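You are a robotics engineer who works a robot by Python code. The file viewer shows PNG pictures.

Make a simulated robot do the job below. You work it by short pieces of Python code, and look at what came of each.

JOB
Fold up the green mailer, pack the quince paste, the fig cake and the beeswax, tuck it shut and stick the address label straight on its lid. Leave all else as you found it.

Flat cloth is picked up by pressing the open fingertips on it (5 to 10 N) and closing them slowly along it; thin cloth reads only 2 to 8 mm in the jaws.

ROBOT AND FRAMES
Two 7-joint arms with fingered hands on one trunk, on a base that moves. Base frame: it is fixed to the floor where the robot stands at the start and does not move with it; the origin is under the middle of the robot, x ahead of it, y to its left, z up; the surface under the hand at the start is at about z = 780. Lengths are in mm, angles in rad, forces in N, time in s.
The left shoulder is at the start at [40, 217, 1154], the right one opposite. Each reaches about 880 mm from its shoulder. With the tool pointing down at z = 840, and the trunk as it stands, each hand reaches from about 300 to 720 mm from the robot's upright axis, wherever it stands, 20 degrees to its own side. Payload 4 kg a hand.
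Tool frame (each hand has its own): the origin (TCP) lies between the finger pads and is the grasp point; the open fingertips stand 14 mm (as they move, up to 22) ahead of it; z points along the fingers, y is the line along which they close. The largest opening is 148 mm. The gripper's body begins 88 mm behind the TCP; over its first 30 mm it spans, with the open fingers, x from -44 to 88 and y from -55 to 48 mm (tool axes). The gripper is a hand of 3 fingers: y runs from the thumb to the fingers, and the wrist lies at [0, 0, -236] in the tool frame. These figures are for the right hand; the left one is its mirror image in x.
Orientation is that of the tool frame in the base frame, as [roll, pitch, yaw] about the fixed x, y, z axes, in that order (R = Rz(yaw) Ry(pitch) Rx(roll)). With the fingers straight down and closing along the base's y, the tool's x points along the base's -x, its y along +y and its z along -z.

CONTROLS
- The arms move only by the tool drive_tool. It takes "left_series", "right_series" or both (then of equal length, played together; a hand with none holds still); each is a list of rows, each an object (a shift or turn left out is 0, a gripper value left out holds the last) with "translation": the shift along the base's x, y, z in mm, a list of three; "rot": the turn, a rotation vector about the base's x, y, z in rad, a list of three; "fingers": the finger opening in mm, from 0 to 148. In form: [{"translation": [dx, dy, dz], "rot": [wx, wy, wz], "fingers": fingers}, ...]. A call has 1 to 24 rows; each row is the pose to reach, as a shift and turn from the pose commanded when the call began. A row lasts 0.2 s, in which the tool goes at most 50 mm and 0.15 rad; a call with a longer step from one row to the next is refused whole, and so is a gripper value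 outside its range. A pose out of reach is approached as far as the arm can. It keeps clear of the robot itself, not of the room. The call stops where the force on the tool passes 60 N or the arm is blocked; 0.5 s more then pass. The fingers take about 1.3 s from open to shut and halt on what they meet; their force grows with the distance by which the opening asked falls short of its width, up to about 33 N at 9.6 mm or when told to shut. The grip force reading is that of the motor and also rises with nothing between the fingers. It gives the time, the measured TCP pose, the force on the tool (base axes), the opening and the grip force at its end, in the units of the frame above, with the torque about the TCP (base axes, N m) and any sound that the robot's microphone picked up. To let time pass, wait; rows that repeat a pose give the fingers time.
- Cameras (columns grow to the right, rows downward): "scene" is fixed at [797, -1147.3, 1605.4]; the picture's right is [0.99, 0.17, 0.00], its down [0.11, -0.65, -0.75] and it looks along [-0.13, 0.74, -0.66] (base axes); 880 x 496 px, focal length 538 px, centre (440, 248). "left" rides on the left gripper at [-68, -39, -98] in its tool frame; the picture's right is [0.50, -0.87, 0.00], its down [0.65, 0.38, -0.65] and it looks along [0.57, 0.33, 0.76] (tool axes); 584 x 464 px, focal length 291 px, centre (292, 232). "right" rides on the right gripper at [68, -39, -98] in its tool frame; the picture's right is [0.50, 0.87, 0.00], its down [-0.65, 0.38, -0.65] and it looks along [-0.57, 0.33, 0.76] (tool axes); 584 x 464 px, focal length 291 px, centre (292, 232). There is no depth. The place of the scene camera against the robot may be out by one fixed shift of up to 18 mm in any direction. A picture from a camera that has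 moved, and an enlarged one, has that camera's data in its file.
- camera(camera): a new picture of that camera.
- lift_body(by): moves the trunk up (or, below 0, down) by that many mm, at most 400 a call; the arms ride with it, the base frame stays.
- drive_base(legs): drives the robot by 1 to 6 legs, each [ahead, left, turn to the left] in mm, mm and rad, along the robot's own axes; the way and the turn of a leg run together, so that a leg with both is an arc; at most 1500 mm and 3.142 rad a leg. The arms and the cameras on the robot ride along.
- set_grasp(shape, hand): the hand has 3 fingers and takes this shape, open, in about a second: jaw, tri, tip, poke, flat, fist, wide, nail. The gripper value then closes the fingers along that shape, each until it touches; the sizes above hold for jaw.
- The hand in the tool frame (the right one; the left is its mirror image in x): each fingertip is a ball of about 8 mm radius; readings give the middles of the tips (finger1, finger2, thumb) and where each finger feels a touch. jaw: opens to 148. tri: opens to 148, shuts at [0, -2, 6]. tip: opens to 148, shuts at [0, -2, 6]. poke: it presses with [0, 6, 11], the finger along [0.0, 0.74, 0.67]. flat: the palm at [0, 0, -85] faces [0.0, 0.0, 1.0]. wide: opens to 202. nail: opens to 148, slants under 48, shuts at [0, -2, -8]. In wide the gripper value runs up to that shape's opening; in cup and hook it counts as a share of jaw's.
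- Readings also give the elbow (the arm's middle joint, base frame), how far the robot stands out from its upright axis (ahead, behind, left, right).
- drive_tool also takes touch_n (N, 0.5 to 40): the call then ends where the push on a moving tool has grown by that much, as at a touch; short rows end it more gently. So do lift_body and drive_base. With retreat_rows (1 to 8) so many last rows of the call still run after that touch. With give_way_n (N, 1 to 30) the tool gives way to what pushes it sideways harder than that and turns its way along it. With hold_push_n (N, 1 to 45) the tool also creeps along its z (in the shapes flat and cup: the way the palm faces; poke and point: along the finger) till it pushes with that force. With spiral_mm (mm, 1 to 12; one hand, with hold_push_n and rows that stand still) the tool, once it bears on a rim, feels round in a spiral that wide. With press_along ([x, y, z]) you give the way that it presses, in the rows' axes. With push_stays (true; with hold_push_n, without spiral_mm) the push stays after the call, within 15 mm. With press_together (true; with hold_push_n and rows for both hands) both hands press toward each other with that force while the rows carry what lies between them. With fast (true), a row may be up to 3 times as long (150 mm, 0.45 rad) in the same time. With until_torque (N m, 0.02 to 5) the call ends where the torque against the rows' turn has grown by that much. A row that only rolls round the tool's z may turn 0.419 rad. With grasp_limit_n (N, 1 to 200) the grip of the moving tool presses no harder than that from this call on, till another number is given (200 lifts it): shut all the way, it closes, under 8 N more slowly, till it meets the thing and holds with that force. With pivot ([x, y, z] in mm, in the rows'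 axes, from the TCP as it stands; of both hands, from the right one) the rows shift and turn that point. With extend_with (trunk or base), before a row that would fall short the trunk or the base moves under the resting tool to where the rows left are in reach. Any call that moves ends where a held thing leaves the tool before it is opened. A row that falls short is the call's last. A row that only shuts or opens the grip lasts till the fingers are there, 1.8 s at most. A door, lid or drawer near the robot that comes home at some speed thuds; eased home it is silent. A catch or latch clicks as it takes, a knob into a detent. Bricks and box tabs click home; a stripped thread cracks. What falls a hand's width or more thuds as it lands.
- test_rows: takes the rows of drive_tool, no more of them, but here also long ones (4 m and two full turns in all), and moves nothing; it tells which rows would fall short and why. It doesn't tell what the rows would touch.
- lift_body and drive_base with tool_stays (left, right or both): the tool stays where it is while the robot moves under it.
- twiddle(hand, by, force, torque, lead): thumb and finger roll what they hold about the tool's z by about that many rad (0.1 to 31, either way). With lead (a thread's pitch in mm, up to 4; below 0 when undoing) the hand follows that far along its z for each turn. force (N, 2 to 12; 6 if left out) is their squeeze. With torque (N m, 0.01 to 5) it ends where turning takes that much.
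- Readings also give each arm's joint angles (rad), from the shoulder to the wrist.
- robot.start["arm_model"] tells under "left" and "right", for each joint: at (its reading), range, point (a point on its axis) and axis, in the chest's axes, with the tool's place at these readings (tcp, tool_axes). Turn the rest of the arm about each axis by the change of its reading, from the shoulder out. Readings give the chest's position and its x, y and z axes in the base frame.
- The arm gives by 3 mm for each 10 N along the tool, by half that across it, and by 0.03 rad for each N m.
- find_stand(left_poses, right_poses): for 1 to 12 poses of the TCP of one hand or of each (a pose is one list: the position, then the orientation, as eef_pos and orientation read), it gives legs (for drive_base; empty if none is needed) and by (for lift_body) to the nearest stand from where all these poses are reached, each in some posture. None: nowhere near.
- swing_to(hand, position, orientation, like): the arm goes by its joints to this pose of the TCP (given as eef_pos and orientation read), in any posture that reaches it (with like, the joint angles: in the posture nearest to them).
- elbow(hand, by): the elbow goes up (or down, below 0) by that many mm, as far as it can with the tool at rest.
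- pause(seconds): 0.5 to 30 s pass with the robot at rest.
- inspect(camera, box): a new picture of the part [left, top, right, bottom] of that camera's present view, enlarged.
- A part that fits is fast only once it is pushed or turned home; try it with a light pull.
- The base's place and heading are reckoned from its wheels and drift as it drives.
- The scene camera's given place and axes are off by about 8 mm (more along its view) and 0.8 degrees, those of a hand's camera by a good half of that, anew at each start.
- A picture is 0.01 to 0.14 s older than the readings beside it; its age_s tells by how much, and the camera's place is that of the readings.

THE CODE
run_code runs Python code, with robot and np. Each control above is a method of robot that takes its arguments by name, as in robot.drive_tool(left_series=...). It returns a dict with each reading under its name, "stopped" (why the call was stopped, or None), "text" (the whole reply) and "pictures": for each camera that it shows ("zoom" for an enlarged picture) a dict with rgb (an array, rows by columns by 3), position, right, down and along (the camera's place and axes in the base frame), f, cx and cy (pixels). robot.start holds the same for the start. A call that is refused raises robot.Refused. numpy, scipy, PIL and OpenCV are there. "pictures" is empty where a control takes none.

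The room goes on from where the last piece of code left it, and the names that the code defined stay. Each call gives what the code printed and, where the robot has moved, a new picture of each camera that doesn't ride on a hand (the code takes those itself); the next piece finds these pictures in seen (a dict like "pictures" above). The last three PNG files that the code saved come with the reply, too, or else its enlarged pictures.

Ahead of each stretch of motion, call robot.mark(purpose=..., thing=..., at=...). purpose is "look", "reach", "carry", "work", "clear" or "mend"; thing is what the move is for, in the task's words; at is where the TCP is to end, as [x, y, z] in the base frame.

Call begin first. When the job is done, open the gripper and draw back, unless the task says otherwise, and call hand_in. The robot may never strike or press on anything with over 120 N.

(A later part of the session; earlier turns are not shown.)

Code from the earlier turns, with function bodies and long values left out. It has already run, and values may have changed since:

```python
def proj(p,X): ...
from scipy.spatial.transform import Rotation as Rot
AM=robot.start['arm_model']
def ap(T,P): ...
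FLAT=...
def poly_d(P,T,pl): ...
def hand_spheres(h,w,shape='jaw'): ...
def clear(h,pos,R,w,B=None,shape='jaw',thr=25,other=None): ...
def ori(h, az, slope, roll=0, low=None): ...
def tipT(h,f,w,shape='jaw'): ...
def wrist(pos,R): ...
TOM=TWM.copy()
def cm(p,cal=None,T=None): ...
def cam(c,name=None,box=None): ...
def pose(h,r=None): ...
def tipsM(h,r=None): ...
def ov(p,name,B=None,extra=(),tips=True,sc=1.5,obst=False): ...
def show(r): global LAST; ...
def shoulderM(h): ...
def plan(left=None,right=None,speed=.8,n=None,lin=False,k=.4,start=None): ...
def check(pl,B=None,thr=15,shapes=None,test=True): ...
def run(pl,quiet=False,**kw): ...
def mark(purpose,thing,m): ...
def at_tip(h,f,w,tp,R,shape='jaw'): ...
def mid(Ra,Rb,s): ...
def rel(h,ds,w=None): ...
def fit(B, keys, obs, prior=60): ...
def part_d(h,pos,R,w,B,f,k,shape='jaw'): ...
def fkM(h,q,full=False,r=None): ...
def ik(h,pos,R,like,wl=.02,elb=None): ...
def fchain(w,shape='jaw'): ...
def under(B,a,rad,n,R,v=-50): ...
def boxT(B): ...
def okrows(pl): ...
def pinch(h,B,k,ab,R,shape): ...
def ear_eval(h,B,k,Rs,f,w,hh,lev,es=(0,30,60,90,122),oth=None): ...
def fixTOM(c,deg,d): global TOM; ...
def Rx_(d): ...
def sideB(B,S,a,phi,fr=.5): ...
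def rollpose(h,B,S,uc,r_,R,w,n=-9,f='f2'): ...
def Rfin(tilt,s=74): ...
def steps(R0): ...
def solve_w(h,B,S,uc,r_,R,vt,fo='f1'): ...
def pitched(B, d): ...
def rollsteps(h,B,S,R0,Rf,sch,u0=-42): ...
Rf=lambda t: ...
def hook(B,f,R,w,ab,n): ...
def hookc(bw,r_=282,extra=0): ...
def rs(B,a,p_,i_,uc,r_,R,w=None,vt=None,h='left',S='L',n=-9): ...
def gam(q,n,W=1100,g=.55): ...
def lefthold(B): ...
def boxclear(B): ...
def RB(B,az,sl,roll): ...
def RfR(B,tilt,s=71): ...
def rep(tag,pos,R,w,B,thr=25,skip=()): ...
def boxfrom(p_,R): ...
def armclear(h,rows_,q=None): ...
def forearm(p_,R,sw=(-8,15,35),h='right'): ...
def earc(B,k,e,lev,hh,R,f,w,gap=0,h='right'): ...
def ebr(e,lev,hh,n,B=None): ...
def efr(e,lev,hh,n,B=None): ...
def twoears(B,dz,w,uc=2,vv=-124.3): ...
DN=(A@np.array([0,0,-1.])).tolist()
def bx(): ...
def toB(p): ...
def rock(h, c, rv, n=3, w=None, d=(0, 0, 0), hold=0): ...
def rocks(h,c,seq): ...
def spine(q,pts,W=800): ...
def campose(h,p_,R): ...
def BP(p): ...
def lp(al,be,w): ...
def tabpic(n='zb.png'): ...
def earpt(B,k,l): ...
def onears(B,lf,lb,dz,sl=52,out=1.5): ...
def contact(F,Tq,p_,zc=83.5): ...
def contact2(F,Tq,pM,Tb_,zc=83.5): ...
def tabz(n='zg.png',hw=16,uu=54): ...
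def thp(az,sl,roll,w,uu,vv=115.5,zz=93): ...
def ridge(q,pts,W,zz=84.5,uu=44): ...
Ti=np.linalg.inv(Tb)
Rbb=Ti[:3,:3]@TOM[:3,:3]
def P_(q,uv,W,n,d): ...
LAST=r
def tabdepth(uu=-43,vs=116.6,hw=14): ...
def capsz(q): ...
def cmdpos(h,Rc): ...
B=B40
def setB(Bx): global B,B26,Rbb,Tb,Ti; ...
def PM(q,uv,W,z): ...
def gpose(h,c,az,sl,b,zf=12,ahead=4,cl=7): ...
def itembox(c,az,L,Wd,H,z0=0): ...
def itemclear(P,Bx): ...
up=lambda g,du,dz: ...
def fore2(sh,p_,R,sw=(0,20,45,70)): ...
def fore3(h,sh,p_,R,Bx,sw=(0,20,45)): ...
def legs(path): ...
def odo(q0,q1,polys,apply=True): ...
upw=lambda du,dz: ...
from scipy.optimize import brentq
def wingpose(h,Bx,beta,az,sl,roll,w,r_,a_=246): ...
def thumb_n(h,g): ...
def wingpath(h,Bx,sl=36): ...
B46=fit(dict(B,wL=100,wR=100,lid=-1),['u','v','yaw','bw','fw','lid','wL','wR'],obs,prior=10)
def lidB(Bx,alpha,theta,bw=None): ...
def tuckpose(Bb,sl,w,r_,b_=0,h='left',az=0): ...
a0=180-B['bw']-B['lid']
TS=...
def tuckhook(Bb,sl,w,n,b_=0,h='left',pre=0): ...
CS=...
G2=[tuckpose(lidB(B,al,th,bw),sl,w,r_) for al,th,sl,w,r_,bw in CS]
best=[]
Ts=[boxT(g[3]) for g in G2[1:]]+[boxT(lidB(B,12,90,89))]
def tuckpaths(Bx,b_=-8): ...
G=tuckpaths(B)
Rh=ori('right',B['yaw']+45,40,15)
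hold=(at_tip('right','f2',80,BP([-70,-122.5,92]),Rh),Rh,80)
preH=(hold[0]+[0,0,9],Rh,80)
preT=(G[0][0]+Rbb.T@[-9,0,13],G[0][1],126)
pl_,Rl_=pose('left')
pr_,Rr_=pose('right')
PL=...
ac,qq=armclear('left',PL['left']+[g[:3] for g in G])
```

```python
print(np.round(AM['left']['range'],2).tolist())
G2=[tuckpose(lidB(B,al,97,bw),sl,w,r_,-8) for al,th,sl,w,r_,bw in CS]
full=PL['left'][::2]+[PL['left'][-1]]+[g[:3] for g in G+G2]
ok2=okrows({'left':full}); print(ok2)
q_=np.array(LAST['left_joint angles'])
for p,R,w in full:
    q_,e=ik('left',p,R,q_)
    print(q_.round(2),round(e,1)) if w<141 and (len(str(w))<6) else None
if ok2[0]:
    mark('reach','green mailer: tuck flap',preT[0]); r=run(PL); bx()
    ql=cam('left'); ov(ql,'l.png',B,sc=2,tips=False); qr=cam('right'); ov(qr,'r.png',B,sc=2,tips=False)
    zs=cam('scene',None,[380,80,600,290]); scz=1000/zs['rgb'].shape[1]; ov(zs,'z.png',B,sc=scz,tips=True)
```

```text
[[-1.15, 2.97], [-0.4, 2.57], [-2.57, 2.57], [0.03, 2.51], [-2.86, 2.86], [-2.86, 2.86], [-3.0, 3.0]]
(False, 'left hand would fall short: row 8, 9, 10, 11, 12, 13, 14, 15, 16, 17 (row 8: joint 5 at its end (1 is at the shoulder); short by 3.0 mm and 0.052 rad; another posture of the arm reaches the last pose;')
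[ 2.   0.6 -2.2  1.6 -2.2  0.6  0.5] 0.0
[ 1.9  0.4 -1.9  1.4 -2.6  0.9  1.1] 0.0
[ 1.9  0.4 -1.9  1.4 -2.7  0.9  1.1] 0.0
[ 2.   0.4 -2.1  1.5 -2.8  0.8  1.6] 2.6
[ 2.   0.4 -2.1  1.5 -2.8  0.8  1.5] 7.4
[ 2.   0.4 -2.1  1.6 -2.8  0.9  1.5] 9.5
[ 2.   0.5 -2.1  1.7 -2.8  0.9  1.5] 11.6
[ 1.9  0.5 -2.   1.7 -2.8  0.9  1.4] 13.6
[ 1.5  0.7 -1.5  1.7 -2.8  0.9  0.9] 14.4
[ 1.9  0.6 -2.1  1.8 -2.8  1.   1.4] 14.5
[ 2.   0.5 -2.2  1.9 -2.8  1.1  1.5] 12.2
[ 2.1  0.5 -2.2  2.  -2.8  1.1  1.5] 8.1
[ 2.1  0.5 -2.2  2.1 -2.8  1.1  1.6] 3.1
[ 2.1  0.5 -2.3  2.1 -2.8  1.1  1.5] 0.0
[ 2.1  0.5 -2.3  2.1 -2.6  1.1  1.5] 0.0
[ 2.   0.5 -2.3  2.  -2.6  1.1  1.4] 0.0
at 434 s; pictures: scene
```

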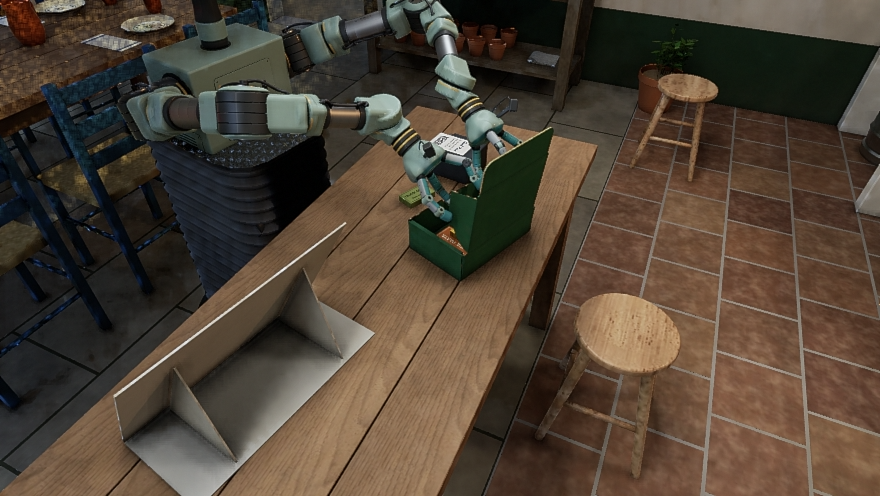

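```python
q0=np.array([2.,.5,-2.1,1.7,-2.6,.9,1.3])
for az in (0,-10,-20,-30):
    s=''
    for sl in (14,18,22,26):
        R=ori('left',B['yaw']+az,sl,0); o=[]
        for tp in ([76,-10,299],[43,-10,240],[-15,-10,212]):
            q_,e=ik('left',at_tip('left','th',140,BP(tp),R),R,q0,wl=.05); o.append((round(q_[4],2).item(),round(q_[5],2).item(),round(e,1).item()))
        s+=f' sl{sl} {o[0]} {o[1]} {o[2]}\n'
    print('az',az); print(s)
```

```text
az 0
 sl14 (-2.84, 0.89, 6.5) (-2.84, 0.94, 11.6) (-2.84, 1.05, 15.9)
 sl18 (-2.84, 0.91, 3.4) (-2.84, 0.96, 8.5) (-2.84, 1.06, 12.8)
 sl22 (-2.84, 0.94, 0.2) (-2.84, 0.98, 5.4) (-2.84, 1.08, 9.7)
 sl26 (-2.7, 0.97, 0.0) (-2.84, 0.99, 2.2) (-2.84, 1.09, 6.5)

az -10
 sl14 (-2.84, 0.89, 2.8) (-2.84, 0.95, 6.0) (-2.84, 1.05, 8.2)
 sl18 (-2.84, 0.89, 0.5) (-2.84, 0.96, 4.5) (-2.84, 1.06, 7.5)
 sl22 (-2.77, 0.73, 0.0) (-2.84, 0.97, 2.4) (-2.84, 1.08, 5.9)
 sl26 (-2.59, 0.7, 0.0) (-2.84, 0.9, 0.1) (-2.84, 1.09, 3.7)

az -20
 sl14 (-2.84, 0.47, 0.0) (-2.84, 0.67, 0.1) (-2.84, 0.96, 0.3)
 sl18 (-2.74, 0.43, 0.0) (-2.84, 0.62, 0.0) (-2.84, 0.94, 0.2)
 sl22 (-2.56, 0.39, 0.0) (-2.84, 0.54, 0.0) (-2.84, 0.85, 0.1)
 sl26 (-2.35, 0.33, 0.0) (-2.7, 0.51, 0.0) (-2.84, 0.73, 0.0)

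az -30
 sl14 (-2.64, 0.06, 0.0) (-2.84, 0.19, 0.0) (-2.84, 0.35, 0.0)
 sl18 (-2.57, 0.02, 0.0) (-2.75, 0.18, 0.0) (-2.84, 0.35, 0.0)
 sl22 (-1.73, 0.4, 0.1) (-2.64, 0.15, 0.0) (-2.84, 0.33, 0.0)
 sl26 (-1.72, 0.55, 0.0) (-2.54, 0.1, 0.0) (-2.71, 0.31, 0.0)
at 434 s; pictures: none, as the robot has not moved
```

```python
import copy
def ikc(h,p,R,like,dz=0,dxy=(0,0),wl=.02,elb=None):
    q_,e=ik(h,np.array(p)-[dxy[0],dxy[1],dz],R,like,wl=wl,elb=elb); el=np.array(fkM(h,q_,True)[2][3])+[dxy[0],dxy[1],dz]; return q_,e,el
pts=[([76,-10,299],10),([43,-10,240],10),([-15,-10,212],17),([-60,-10,164],32),([-79,-10,107],46)]
for nm,like,dz in (('flip',np.array([2.,.5,-2.1,1.7,.4,-.9,-1.8]),0),('low150',q0,-150),('low220',q0,-220)):
  for az in (0,-12):
    print(nm,az)
    for (tp,sl),w in zip(pts,(136,136,102,50,2)):
        R=ori('left',B['yaw']+az,sl+(0 if nm=='flip' else 6),0); q_,e,el=ikc('left',at_tip('left','th',w,BP(tp),R),R,like,dz); print('   ',q_.round(2),round(e,1),el.round())
```

```text
flip 0
    [ 1.7  0.5 -1.8  1.7  0.5 -1.1 -1.2] 0.0 [-322.  406.  315.]
    [ 1.6  0.6 -1.8  1.8  0.3 -1.2 -1.1] 0.0 [-326.  423.  269.]
    [ 1.6  0.6 -1.9  2.1  0.6 -1.4 -1. ] 0.0 [-335.  447.  297.]
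    [ 1.9  0.6 -2.1  2.1  0.9 -1.3 -1. ] 0.0 [-344.  443.  369.]
    [ 2.   0.5 -2.2  2.   1.1 -1.1 -1.2] 0.0 [-346.  416.  407.]
flip -12
    [ 1.7  0.6 -1.8  1.7  0.3 -0.7 -1.4] 0.0 [-333.  440.  308.]
    [ 1.5  0.7 -1.8  1.8  0.2 -0.8 -1.2] 0.0 [-341.  458.  266.]
    [ 1.7  0.8 -1.9  2.   0.4 -1.  -1.2] 0.0 [-355.  486.  298.]
    [ 1.9  0.7 -2.1  2.1  0.8 -1.  -1.3] 0.0 [-362.  482.  361.]
    [ 2.   0.6 -2.2  2.   1.1 -0.8 -1.5] 0.0 [-356.  445.  402.]
low150 0
    [ 2.2  0.5 -2.   1.6 -2.6  0.9  1.3] 0.0 [-368.  389.  318.]
    [ 2.1  0.5 -2.1  1.8 -2.8  1.1  1.4] 0.0 [-363.  412.  296.]
    [ 2.2  0.6 -2.1  2.  -2.7  1.1  1.4] 0.0 [-387.  435.  321.]
    [ 2.3  0.6 -2.1  2.  -2.2  1.1  1.1] 0.0 [-404.  439.  343.]
    [ 2.2  0.5 -2.   1.8 -2.   1.2  0.8] 0.0 [-386.  425.  327.]
low150 -12
    [ 2.2  0.5 -2.   1.6 -2.4  0.6  1.1] 0.0 [-371.  421.  305.]
    [ 2.1  0.6 -2.   1.8 -2.7  0.7  1.3] 0.0 [-367.  452.  270.]
    [ 2.2  0.7 -2.1  2.  -2.5  0.8  1.2] 0.0 [-394.  476.  298.]
    [ 2.3  0.7 -2.   2.  -2.1  0.9  0.8] 0.0 [-407.  475.  319.]
    [ 2.2  0.6 -1.9  1.8 -1.9  1.2  0.5] 0.0 [-385.  451.  306.]
low220 0
    [ 2.3  0.4 -2.   1.4 -2.3  0.9  1. ] 0.0 [-384.  380.  276.]
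    [ 2.2  0.5 -2.   1.7 -2.6  1.   1.3] 0.0 [-383.  409.  261.]
    [ 2.4  0.6 -2.   1.9 -2.4  1.1  1.2] 0.0 [-410.  434.  283.]
    [ 2.4  0.6 -2.   1.9 -2.1  1.2  0.9] 0.0 [-420.  439.  292.]
    [ 2.3  0.5 -1.9  1.7 -1.9  1.4  0.6] 0.0 [-399.  421.  277.]
low220 -12
    [ 2.2  0.5 -1.9  1.4 -2.1  0.7  0.7] 0.0 [-377.  413.  250.]
    [ 2.2  0.6 -2.   1.7 -2.4  0.7  1.1] 0.0 [-386.  443.  244.]
    [ 2.3  0.7 -2.   1.9 -2.2  0.8  1. ] 0.0 [-412.  471.  259.]
    [ 2.3  0.7 -1.9  1.8 -1.9  1.1  0.6] 0.0 [-415.  472.  262.]
    [ 2.2  0.6 -1.9  1.7 -1.8  1.3  0.3] 0.0 [-395.  444.  256.]
at 434 s; pictures: none, as the robot has not moved
```

```python
pl_,Rl_=pose('left'); pr_,Rr_=pose('right'); ql_now=np.array(LAST['left_joint angles'])
def simswing(h,p0,R0,q0_,p1,R1,like,w,other=None,Bx=None,n=11):
    qa_,_=ik(h,p0,R0,q0_); qb__,e=ik(h,p1,R1,like); out=[]
    for s in np.linspace(0,1,n):
        p,R=fkM(h,qa_*(1-s)+qb__*s); out.append((ap(Ti,p).round().tolist(),clear(h,p,R,w,Bx or B,thr=45,other=other)[:2]))
    return qa_,qb__,out
Ra=ori('left',B['yaw']-14,30,18); pa=BP([-45,70,215])
pb=preT[0]+Rbb.T@[-85,16,8]
qa_,qb__,out=simswing('left',pa,Ra,ql_now,pb,preT[1],np.array([1.9,.55,-2.,1.9,.5,-1.,-1.3]),100,other=('right',*preH))
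print(qa_.round(2),qb__.round(2)); [print(o) for o in out]
```

```text
[ 2.   0.9 -2.1  1.9 -2.4  0.7  0.6] [ 2.   0.6 -2.   1.8  0.9 -1.1 -1.3]
([-45.0, 70.0, 215.0], [])
([-61.0, 15.0, 213.0], [])
([-73.0, -34.0, 230.0], [])
([-77.0, -71.0, 260.0], [])
([-70.0, -93.0, 295.0], [])
([-55.0, -98.0, 327.0], [])
([-32.0, -88.0, 348.0], [])
([-9.0, -67.0, 352.0], [])
([9.0, -41.0, 338.0], [])
([16.0, -14.0, 308.0], [])
([7.0, 8.0, 266.0], [])
at 434 s; pictures: none, as the robot has not moved
```

```python
PL=plan(left=[(pl_+Rbb.T@[-45,0,14],Rl_,92),(pa,Ra,124)],right=[(pr_+Rbb.T@[-50,-4,6],Rr_,90),(preH[0]+Rbb.T@[-4,14,36],mid(Rr_,Rh,.75),82),preH],speed=.6)
check(PL,B,thr=22)
def swing(h,p,R,like):
    Ti_=np.linalg.inv(TOM); r=robot.swing_to(hand=h,position=ap(Ti_,p).tolist(),orientation=Rot.from_matrix(Ti_[:3,:3]@R).as_euler('xyz').tolist(),like=[float(a) for a in like]); show(r); return r
if okrows(PL)[0]:
    mark('reach','green mailer: tuck flap',preT[0]); r=run(PL)
    r=swing('left',pb,preT[1],qb__)
    if not r['stopped'] and r['left_joint angles'][5]<0:
        PL2=plan(left=[(preT[0]+Rbb.T@[-30,3,4],preT[1],128),preT],speed=.55); check(PL2,B,thr=20); r=run(PL2); bx()
    ql=cam('left'); ov(ql,'l.png',B,sc=2,tips=False); qr=cam('right'); ov(qr,'r.png',B,sc=2,tips=False)
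    zs=cam('scene',None,[380,80,600,290]); scz=1000/zs['rgb'].shape[1]; ov(zs,'z.png',B,sc=scz,tips=True)
```

```text
rows 9
left reach max 505 [((12, 0), ('f1tip', 'wL'))]
right reach max 525 [((8, 9), ('f2tip', 'pR')), ((9, 9), ('f2tip', 'iR')), ((9, 9), ('f2tip', 'sR')), ((12, 0), ('f1tip', 'wR')), ((13, 9), ('f2tip', 'eFR')), ((17, 9), ('f2', 'fw'))]
every row is in reach
t 436.9 stopped: None
  left [-76.  179.7 215.3] F [-0.2  0.8 -1. ] w 123.7 g 0.1 q [2.06, 0.87, -2.09, 1.92, -2.43, 0.66, 0.65] elb [-400.  519.  392.]
  right [-138.6  -32.8  113.5] F [-0.5  0.1 -0.3] w 80.6 g 0.0 q [1.65, 0.56, -1.73, 1.86, -2.52, 0.96, 1.02] elb [-451. -344.  299.]
   ["left joints allow a turn about the tool's z of: [4.363, -3.491]", "right joints allow a turn about the tool's z of: [2.793, -5.061]"]
t 442.2 stopped: None
  left [-47.5 105.9 266. ] F [ 0.6  0.3 -0.3] w 123.7 g 0.1 q [2.05, 0.59, -2.0, 1.85, 0.95, -1.08, -1.27] elb [-356.  431.  418.]
  right [-138.8  -32.8  113.6] F [ 0.9 -0.2  1.2] w 80.6 g 0.0 q [1.64, 0.56, -1.73, 1.86, -2.53, 0.96, 1.02] elb [-452. -344.  304.]
rows 4
left reach max 529 [((7, 4), ('th', 'tuck')), ((8, 3), ('thtip', 'tuck')), ((10, 4), ('f1tip', 'lid')), ((10, 4), ('f2tip', 'lid')), ((14, 4), ('f1tip', 'tuck')), ((14, 4), ('f2tip', 'tuck'))]
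every row is in reach
t 444.2 stopped: None
  left [ 27.6  64.  255.6] F [0.1 1.2 0.7] w 126.9 g 0.0 q [1.95, 0.41, -2.0, 1.46, 0.97, -0.88, -1.45] elb [-333.  368.  401.]
  right [-138.9  -33.1  113.7] F [0.1 0.3 0.4] w 80.6 g 0.1 q [1.64, 0.56, -1.73, 1.86, -2.53, 0.96, 1.02] elb [-452. -344.  304.]
   ["left joints allow a turn about the tool's z of: [1.92, -5.934]"]
left tcp [91.1, -7.0, 255.6] {'f1': [81.8, 55.1, 219.8], 'f2': [82.8, -67.5, 220.6], 'th': [124.5, -6.7, 318.9]}
right tcp [-34.1, -153.5, 113.7] {'f1': [-22.6, -190.4, 83.7], 'f2': [-68.8, -123.6, 101.1], 'th': [-0.5, -138.4, 146.1]}
at 444 s; pictures: scene, l.png, r.png, z.png
```

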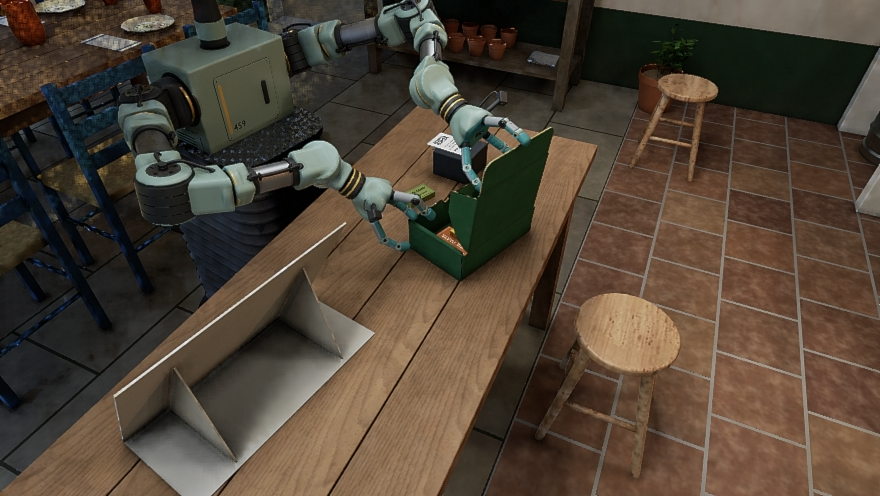

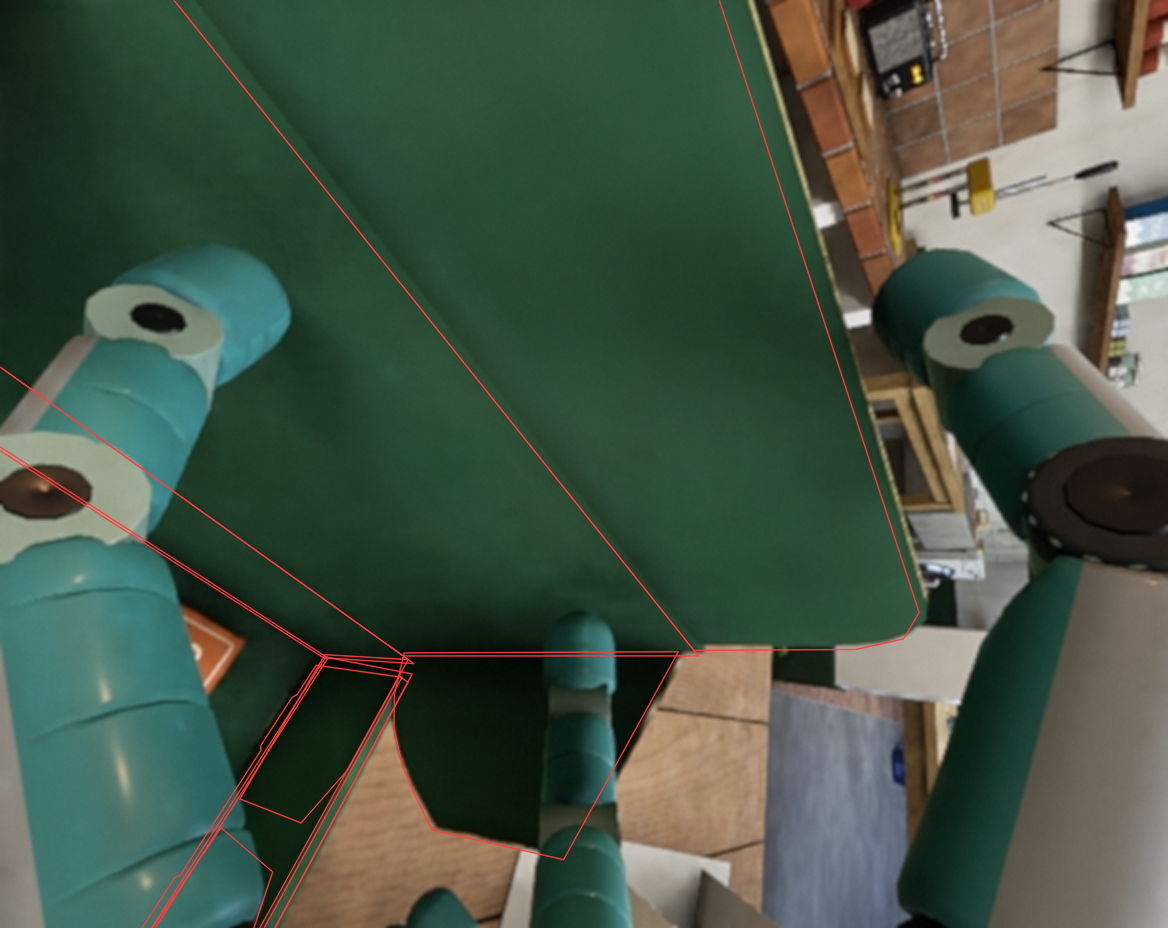

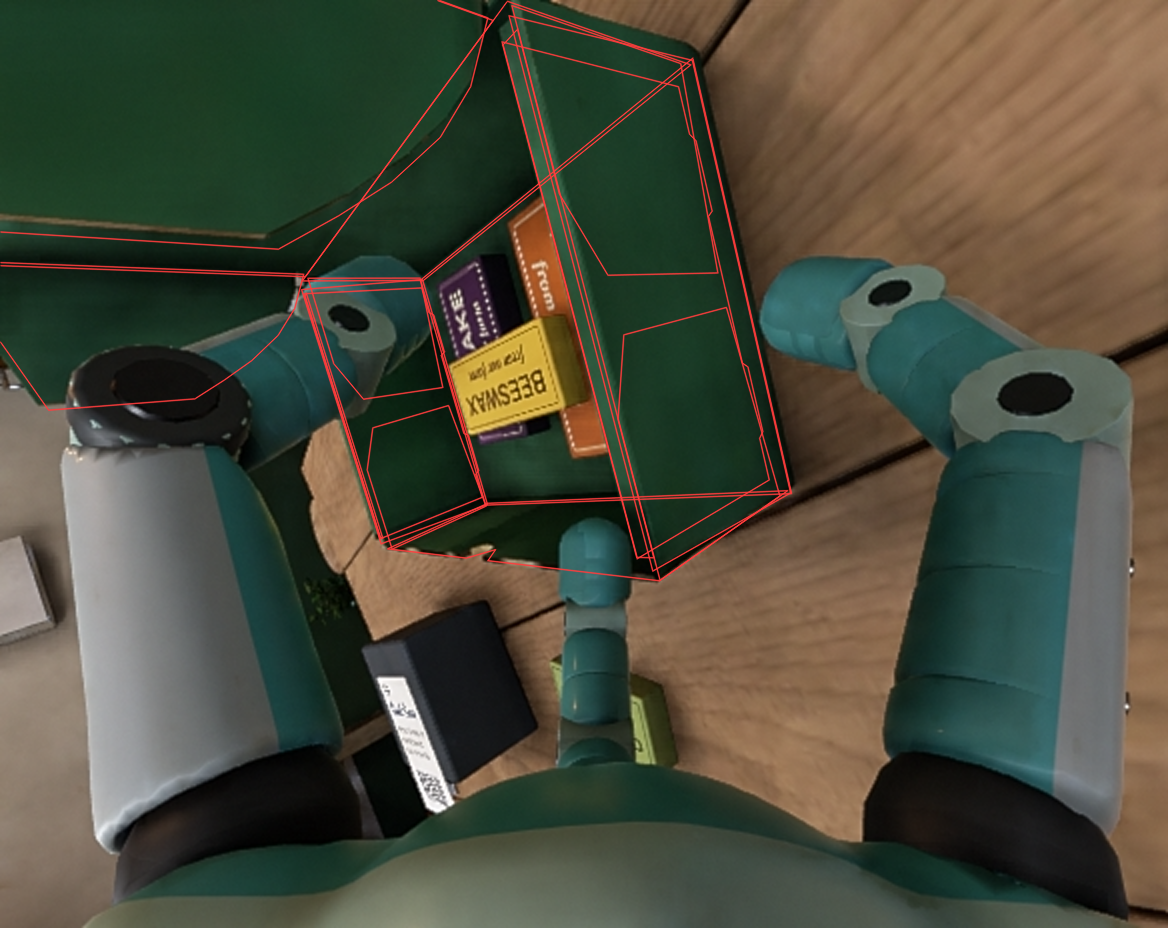

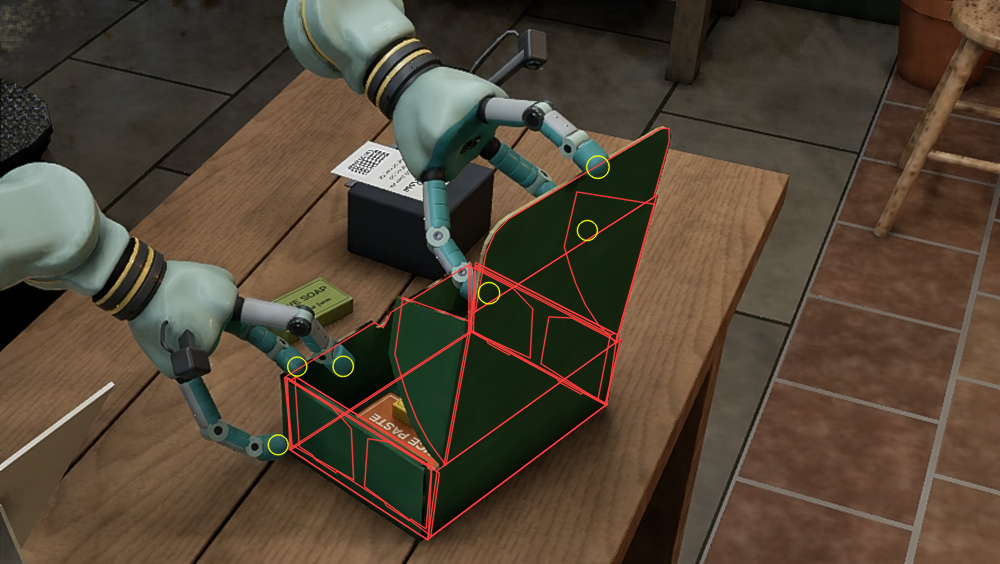

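```python
pr_,Rr_=pose('right'); d=Rbb.T@np.array([0,.8,-8.5])
mark('work','green mailer: hold the tray',pr_+d)
r=robot.drive_tool(right_series=rel('right',[d*.7,d,d,d,d,d,d]),hold_push_n=11,press_along=DN,push_stays=True); show(r); bx()
Bz=dict(B,z=2.2); G=tuckpaths(Bz)
Gp=[(g[0]+[0,0,dz],g[1],g[2]) for g,dz in zip(G,(-1,-1.5,-1.5,-1,-1,0,0))]
PL=plan(left=Gp[:4],speed=.3,k=.3); ok=okrows(PL); print(ok,len(PL['left']))
if ok[0] and abs(ap(Ti,tipsM('right')['f2'])[2]-91)<4:
    mark('work','green mailer: fold the tuck flap',Gp[3][0]); r=run(PL); bx(); Bs=G[3][3]
    ql=cam('left'); ov(ql,'l.png',Bs,sc=2,tips=False)
    zs=cam('scene',None,[380,80,600,290]); ov(zs,'z.png',Bs,sc=scz,tips=True)
```

```text
t 446.2 stopped: None
  left [ 27.9  63.6 258.1] F [-0.4  0.3 -0.6] w 126.9 g 0.0 q [1.95, 0.41, -2.0, 1.46, 0.97, -0.87, -1.45] elb [-333.  367.  401.]
  right [-139.7  -31.7  100.3] F [-2.4 -1.7 12.2] w 80.0 g 0.0 q [1.6, 0.57, -1.72, 1.85, -2.55, 0.94, 1.03] elb [-452. -346.  289.]
   ['left_mean force: [0.07, 0.12, 0.15]', 'right_mean force: [-4.29, -1.02, 10.24]', 'right_still pressing with: 11', 'right_touch: [-, [-42.7, 24.0, 11.2], -]', "right joints allow a turn about the tool's z of: [2.618, -5.061]", 'heard: click, click']
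left tcp [91.5, -7.2, 258.1] {'f1': [82.2, 54.9, 222.3], 'f2': [83.2, -67.7, 223.1], 'th': [124.9, -6.9, 321.5]}
right tcp [-35.4, -152.4, 100.3] {'f1': [-23.7, -188.6, 69.6], 'f2': [-68.9, -119.1, 92.4], 'th': [-1.7, -137.6, 132.8]}
(True, 'every row is in reach') 10
t 448.6 stopped: None
  left [ -5.4  73.9 233.2] F [ 0.5 -0.5  8.5] w 136.9 g 0.0 q [1.74, 0.53, -1.85, 1.72, 0.47, -1.13, -1.11] elb [-324.  409.  335.]
  right [-136.8  -31.6  103.9] F [ 4.6  0.9 11.9] w 80.4 g 0.1 q [1.6, 0.56, -1.72, 1.85, -2.57, 0.95, 1.04] elb [-448. -347.  295.]
   ['left_touch: [-, -, [0.4, -76.8, -5.7]]', 'right_still pressing with: 11', 'right_touch: [-, [-40.0, 29.5, 13.2], -]', "left joints allow a turn about the tool's z of: [2.618, -5.236]"]
left tcp [56.7, -8.5, 233.2] {'f1': [56.0, 57.7, 195.0], 'f2': [56.0, -74.5, 194.9], 'th': [74.3, -8.7, 313.5]}
right tcp [-32.6, -151.3, 103.9] {'f1': [-21.2, -187.6, 73.2], 'f2': [-67.5, -120.9, 90.8], 'th': [1.1, -137.0, 136.7]}
at 449 s; pictures: scene, l.png, z.png
```

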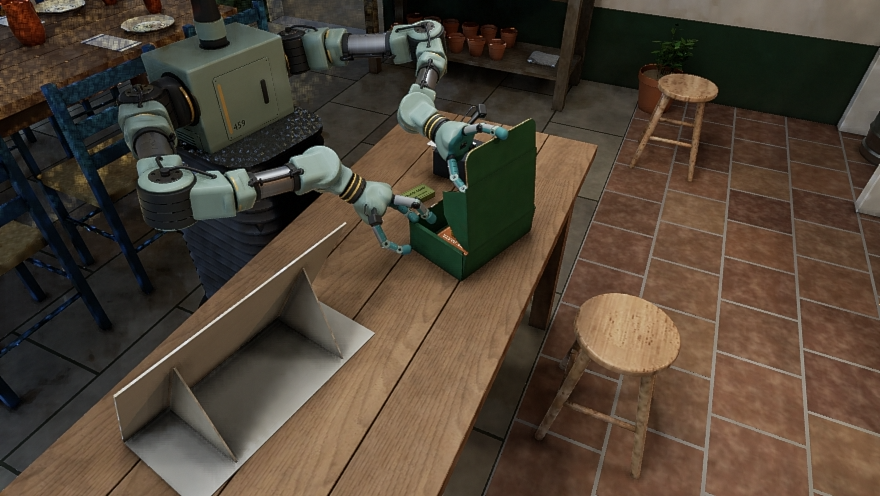

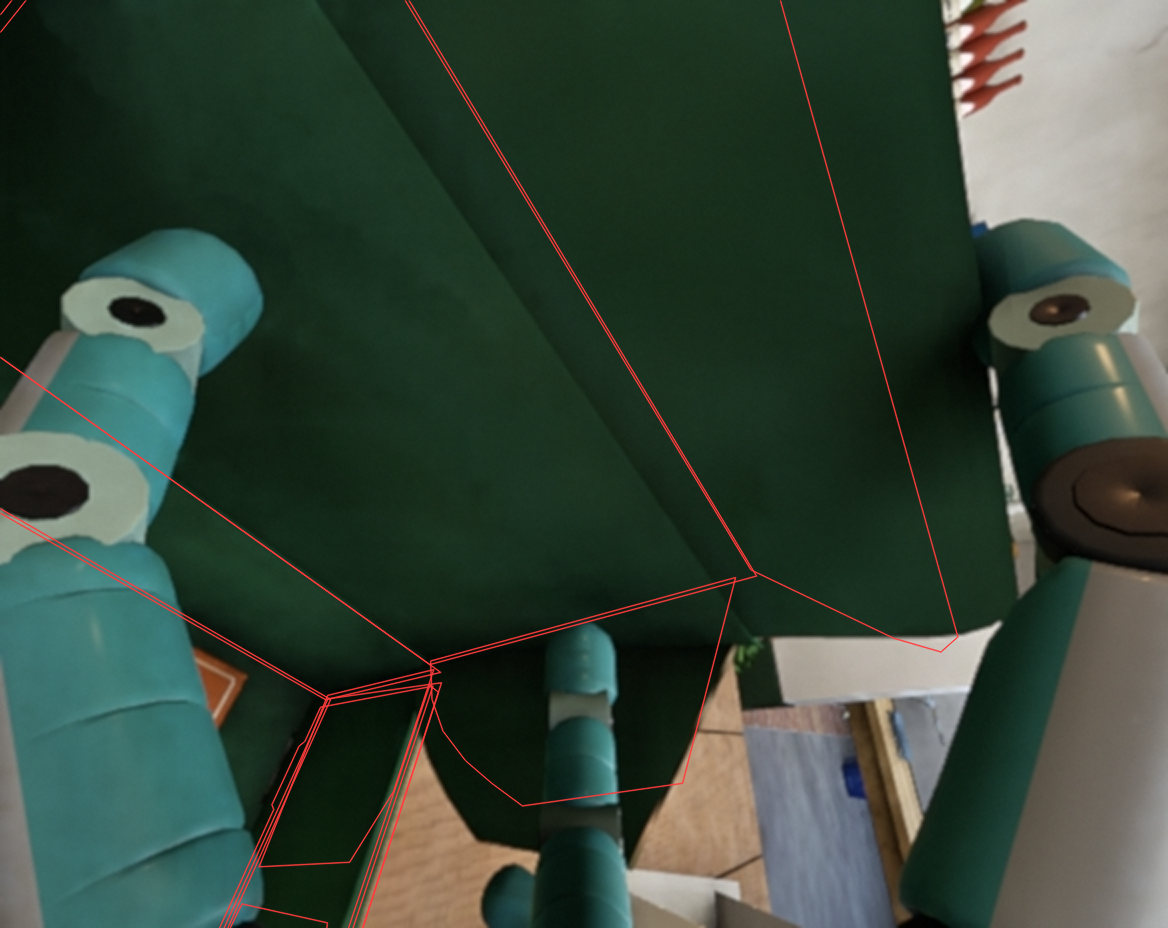

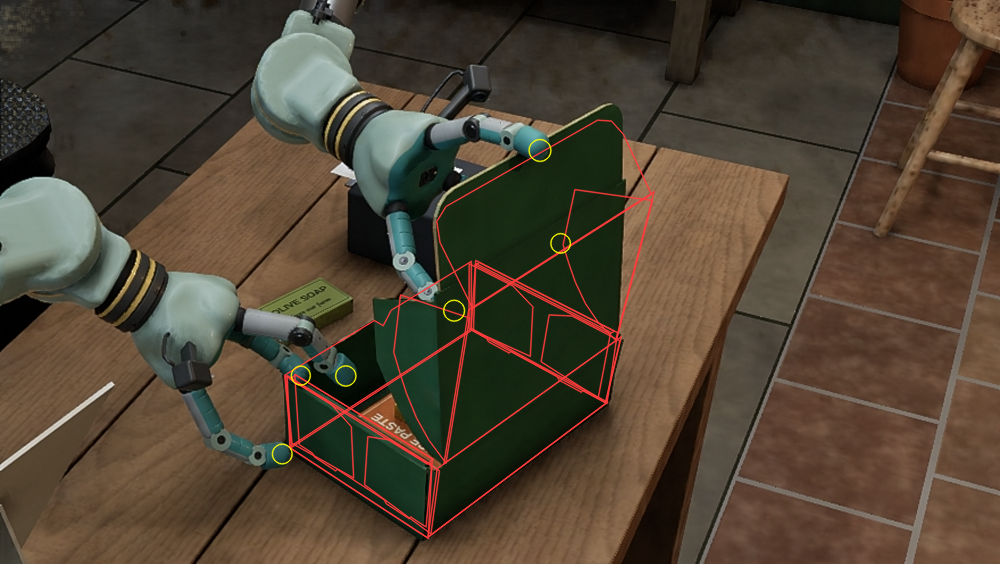

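```python
obs=[(zs,scz,'lid',(317.5,114,0),(626,180)),(zs,scz,'wR',(286,-184,0),(374,298)),(zs,scz,'lid',(317.5,-114,0),(436,291)),(zs,scz,'tuck',(390,90,0),(607,104)),(zs,scz,'tuck',(390,-90,0),(448,192)),(zs,scz,'base',(82,-125,0),(427,538)),(zs,scz,'base',(83,124,0),(606,402)),
 (ql,2,'wR',(229,-184,2.85),(476,840)),(ql,2,'lid',(317.5,-110,2.85),(750,638))]
B47=fit(dict(B,z=2,lid=10,tuck=5),['u','bw','lid','tuck'],obs,prior=8); print('alpha',180-B47['bw']-B47['lid'])
ov(ql,'l.png',B47,sc=2,tips=False)
qr=cam('right'); c_=proj(cm(qr),BP([0,117,3])); print(c_)
q=cam('right',None,[c_[0]-45,c_[1]-65,c_[0]+45,c_[1]+65]); gam(q,'a.png',700,.38)
c_=proj(cm(ql),BP([43,-117,3])); print(c_)
q=cam('left',None,[c_[0]-25,c_[1]-25,c_[0]+25,c_[1]+25]); gam(q,'b.png',700,.33)
```

```text
{'u': -56.7, 'bw': 82.8, 'lid': 13.8, 'tuck': 4.3} res [ 0.   0.1  1.2  2.4  3.4  3.7 -2.   0.2  3.4 -1.7 -1.4  1.8  1.   2.1
  0.5  0.9  2.4  3.8]
alpha 83.33244904426697
[227.7 196.7]
[140.4 386.7]
at 449 s; pictures: l.png, a.png, b.png
```

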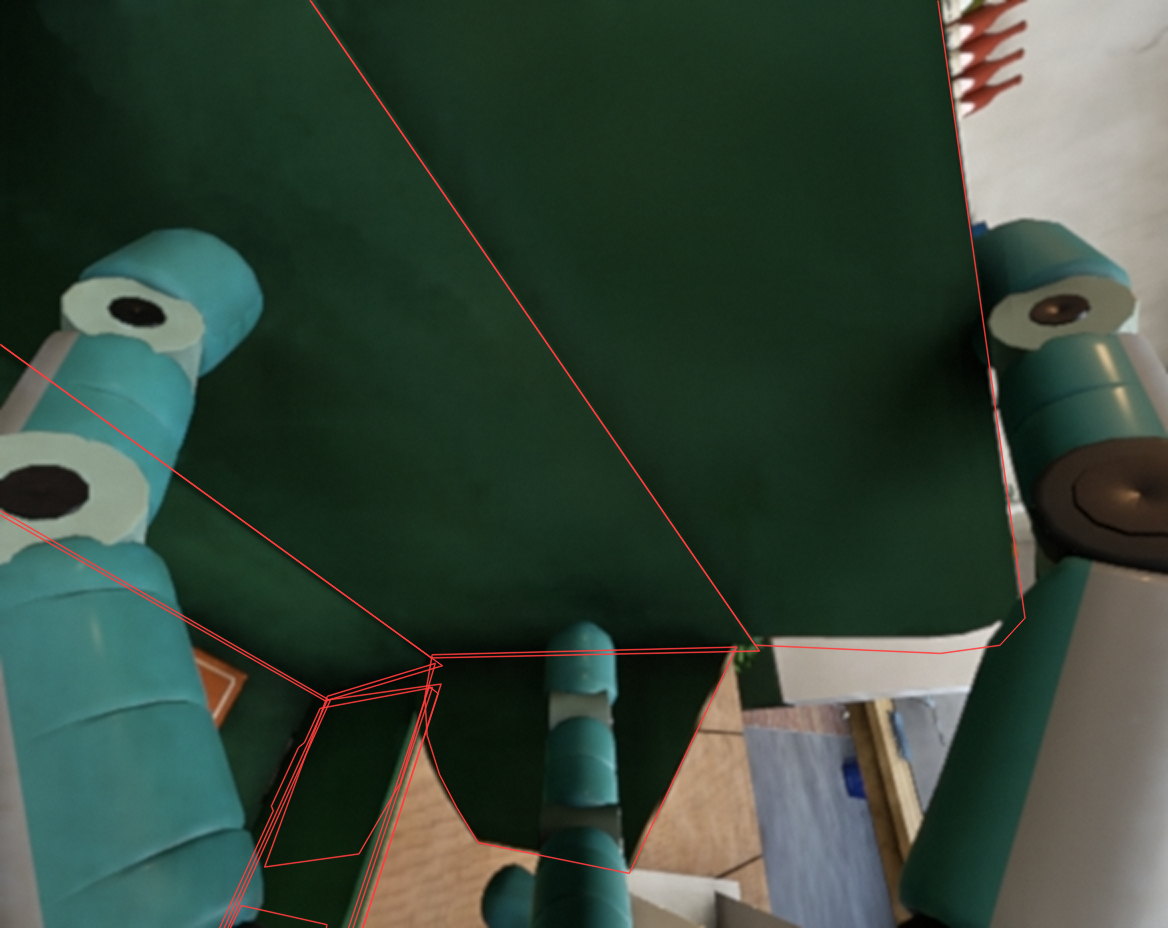

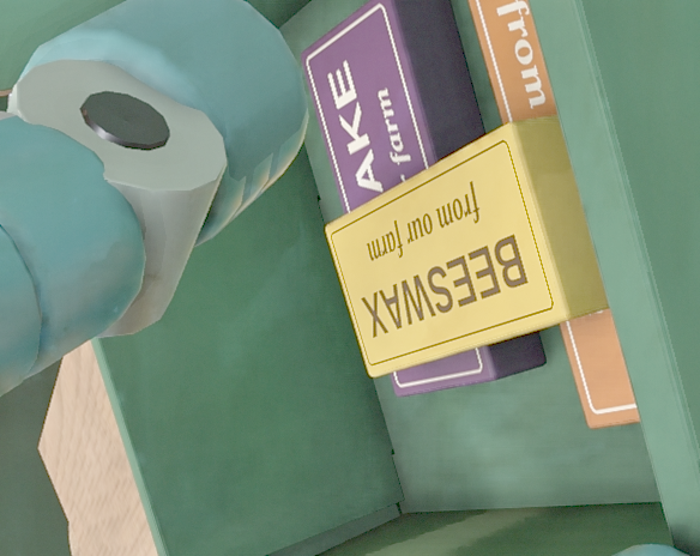

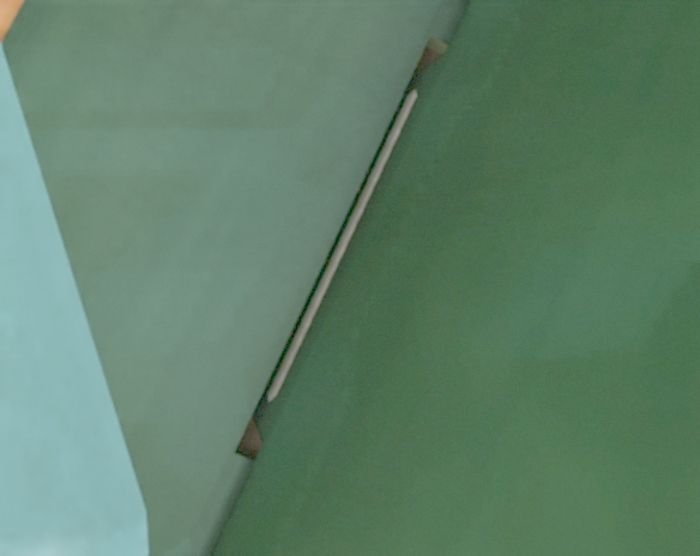

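```python
Bz=dict(B,z=2.2,bw=85)
def prop_pose(al,th,w,n):
    Bb=lidB(Bz,al,th); T=np.linalg.inv(boxT(Bb)['lid'])
    f=lambda sl:(lambda g:ap(T,g[0]+g[1]@tipT('left','f1',w))[2]-10.5)(tuckhook(Bb,sl,w,n,-8))
    sl=brentq(f,-20,25,xtol=.3); return tuckhook(Bb,sl,w,n,-8),sl
pl_,Rl_=pose('left'); cl=Gp[3][0]; print(ap(Ti,cl),ap(np.linalg.inv(boxT(B47)['tuck']),tipsM('left')['th']))
H=[]
for al,th,n in ((86,12,-13),(90,26,-14),(94,42,-15)):
    g,sl=prop_pose(al,th,136,n); H.append(g); print(al,th,round(sl,1),ap(Ti,g[0]).round(),ap(Ti,g[0]+g[1]@tipT('left','th',136)).round(),part_d('left',*g[:3],g[3],'th','tuck')[1].round(),clear('left',*g[:4],thr=15,other=('right',*hold)))
PL=plan(left=[(g[0]+[0,0,dz],g[1],136) for g,dz in zip(H,(-7,-6,-4))],start={'left':(cl,Gp[3][1],136)},n=7,k=.3); ok=okrows(PL); print(ok)
if ok[0]:
    mark('work','green mailer: fold the tuck flap',H[-1][0]); r=run(PL); bx(); Bs=H[-1][3]; cl=PL['left'][-1]
    ql=cam('left'); ov(ql,'l.png',Bs,sc=2,tips=False)
    zs=cam('scene',None,[380,80,600,290]); ov(zs,'z.png',Bs,sc=scz,tips=True)
```

```text
[ 56.9  -8.  226.2] [392.   -8.5 -14.1]
86 12 -0.6 [ 65.  -8. 243.] [ 70.  -8. 319.] [400.  -8.   1.] [(-1, 'f1tip', 'lid'), (-1, 'f2tip', 'lid'), (-1, 'th', 'tuck')]
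90 26 -5.6 [ 70.  -8. 239.] [ 69.  -8. 316.] [400.  -8.  -0.] [(-1, 'f1tip', 'lid'), (-1, 'f2tip', 'lid'), (-1, 'th', 'tuck')]
94 42 -10.9 [ 75.  -8. 233.] [ 66.  -8. 308.] [399.  -8.  -2.] [(-1, 'f1tip', 'lid'), (-1, 'f2tip', 'lid'), (-1, 'th', 'tuck')]
(True, 'every row is in reach')
t 450.6 stopped: None
  left [ 10.4  70.3 232.4] F [-2.6  1.9  5.7] w 135.6 g 0.1 q [1.54, 0.5, -1.8, 1.6, -0.1, -1.2, -0.82] elb [-320.  394.  259.]
  right [-136.6  -31.4  104. ] F [ 4.6  0.3 10.5] w 80.5 g 0.0 q [1.62, 0.56, -1.71, 1.85, -2.54, 0.96, 1.03] elb [-450. -344.  289.]
   ['left_touch: [[-69.4, 45.5, 13.3], [68.9, 43.2, 14.3], [-0.3, -67.8, -1.2]]', 'right_still pressing with: 11', 'right_touch: [-, [-40.2, 29.2, 13.1], -]', "left joints allow a turn about the tool's z of: [2.793, -5.236]"]
left tcp [72.9, -6.7, 232.4] {'f1': [85.6, 59.2, 195.8], 'f2': [86.0, -72.4, 198.6], 'th': [66.0, -6.7, 305.2]}
right tcp [-32.6, -151.1, 104.0] {'f1': [-21.1, -187.4, 73.4], 'f2': [-67.5, -120.6, 90.8], 'th': [1.1, -136.7, 136.8]}
at 451 s; pictures: scene, l.png, z.png
```

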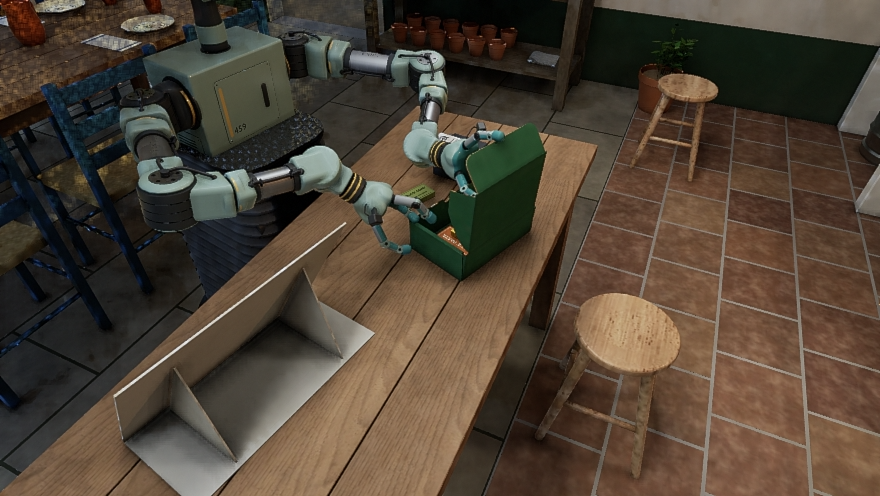

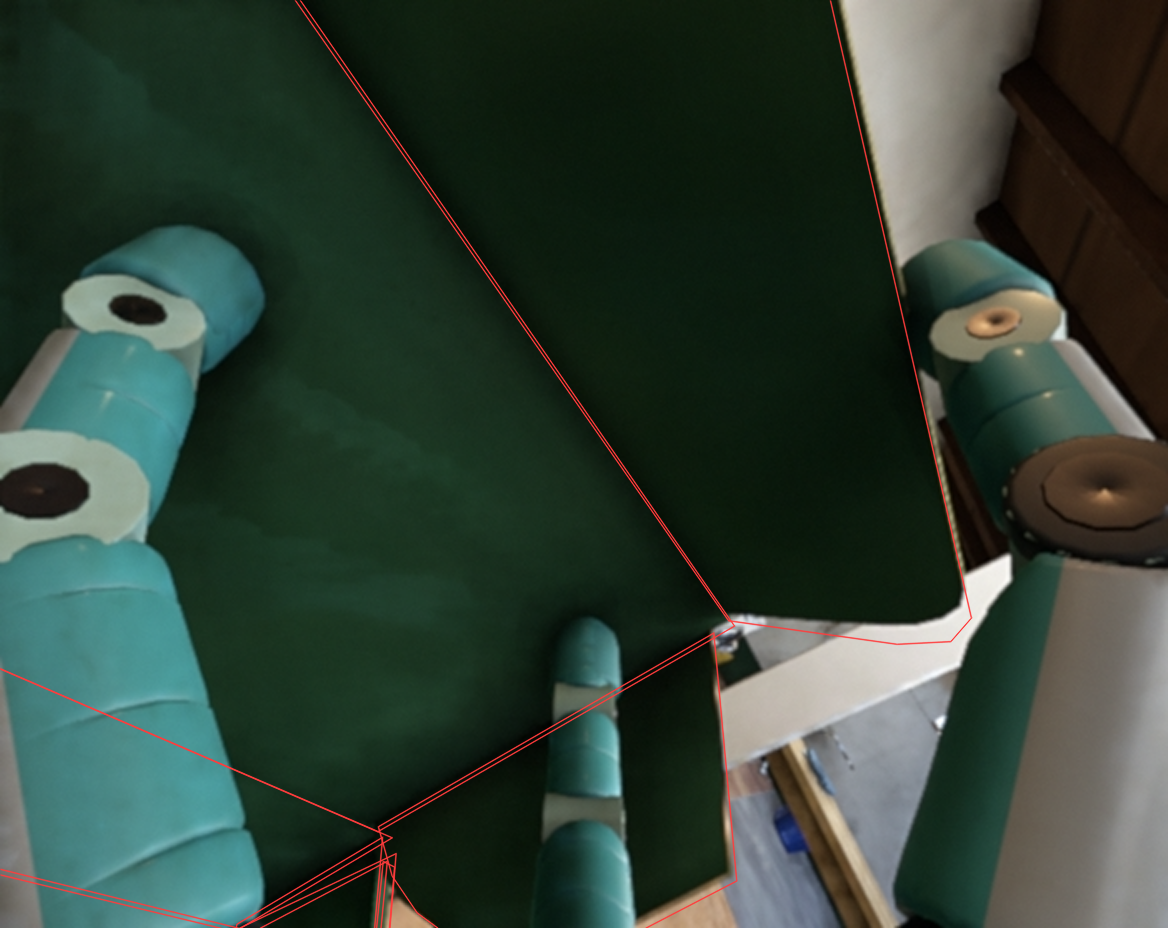

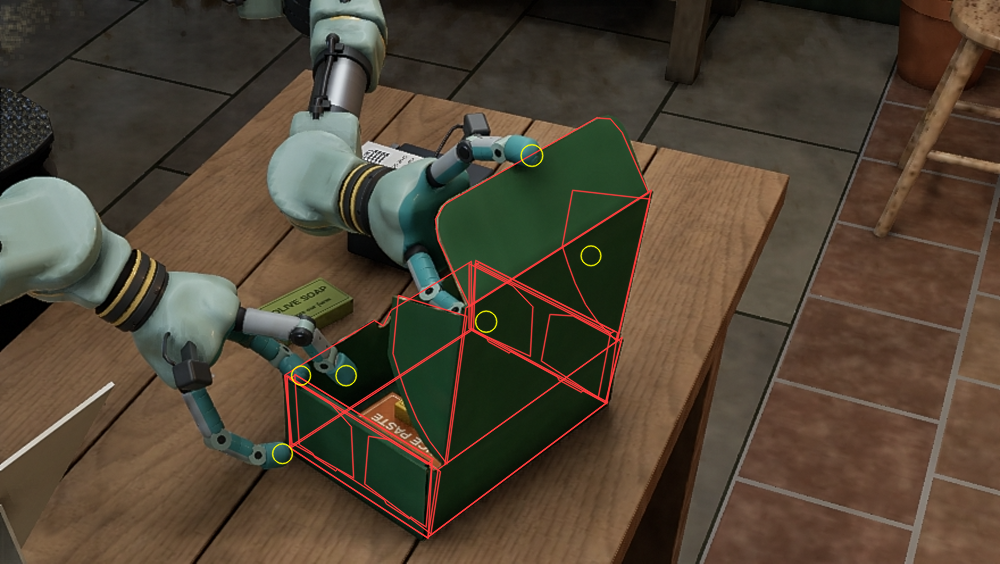

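```python
import inspect as _ins
print(FLAT)
Bc=lidB(Bz,94,43)
zs=cam('scene',None,[380,80,600,290]); ov(zs,'a.png',Bc,sc=1000/zs['rgb'].shape[1])
pl_=cam('left'); ov(pl_,'b.png',Bc,sc=1.8)
pr_=cam('right'); ov(pr_,'c.png',Bc,sc=1.8)
```

```text
{'base': [(-82, -124), (82, -124), (82, 124), (-82, 124)], 'fw': [(-82, -122), (-160, -122), (-160, -11), (-149, 0), (-160, 11), (-160, 122), (-82, 122)], 'bw': [(82, -122), (161, -122), (161, 122), (82, 122)], 'eBL': [(85, 121), (86, 197), (141.5, 198), (154.5, 174), (158, 121)], 'eBR': [(85, -121), (86, -197), (141.5, -198), (154.5, -174), (158, -121)], 'eFL': [(-85, 121), (-86, 197), (-141.5, 198), (-154.5, 174), (-158, 121)], 'eFR': [(-85, -121), (-86, -197), (-141.5, -198), (-154.5, -174), (-158, -121)], 'sL': [(-82, 124), (82, 124), (82, 204.5), (-82, 204.5)], 'pL': [(-78, 204.5), (78, 204.5), (78, 211.5), (-78, 211.5)], 'iL': [(-78, 211.5), (78, 211.5), (75, 288), (58, 288), (56, 291), (30, 291), (28, 288), (-28, 288), (-30, 291), (-56, 291), (-58, 288), (-75, 288)], 'lid': [(161, -114), (317.5, -114), (317.5, 114), (161, 114)], 'wL': [(162, 114), (171, 135), (183, 151), (199, 165), (214, 175), (229, 184), (286, 184), (310, 114)], 'wR': [(162, -114), (171, -135), (183, -151), (199, -165), (214, -175), (229, -184), (286, -184), (310, -114)], 'tuck': [(317.5, -110), (370, -110), (384, -104), (390, -90), (390, 90), (384, 104), (370, 110), (317.5, 110)], 'sR': [(-82, -124), (82, -124), (82, -204.5), (-82, -204.5)], 'pR': [(-78, -204.5), (78, -204.5), (78, -211.5), (-78, -211.5)], 'iR': [(-78, -211.5), (78, -211.5), (75, -288), (58, -288), (56, -291), (30, -291), (28, -288), (-28, -288), (-30, -291), (-56, -291), (-58, -288), (-75, -288)]}
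at 451 s; pictures: a.png, b.png, c.png
```

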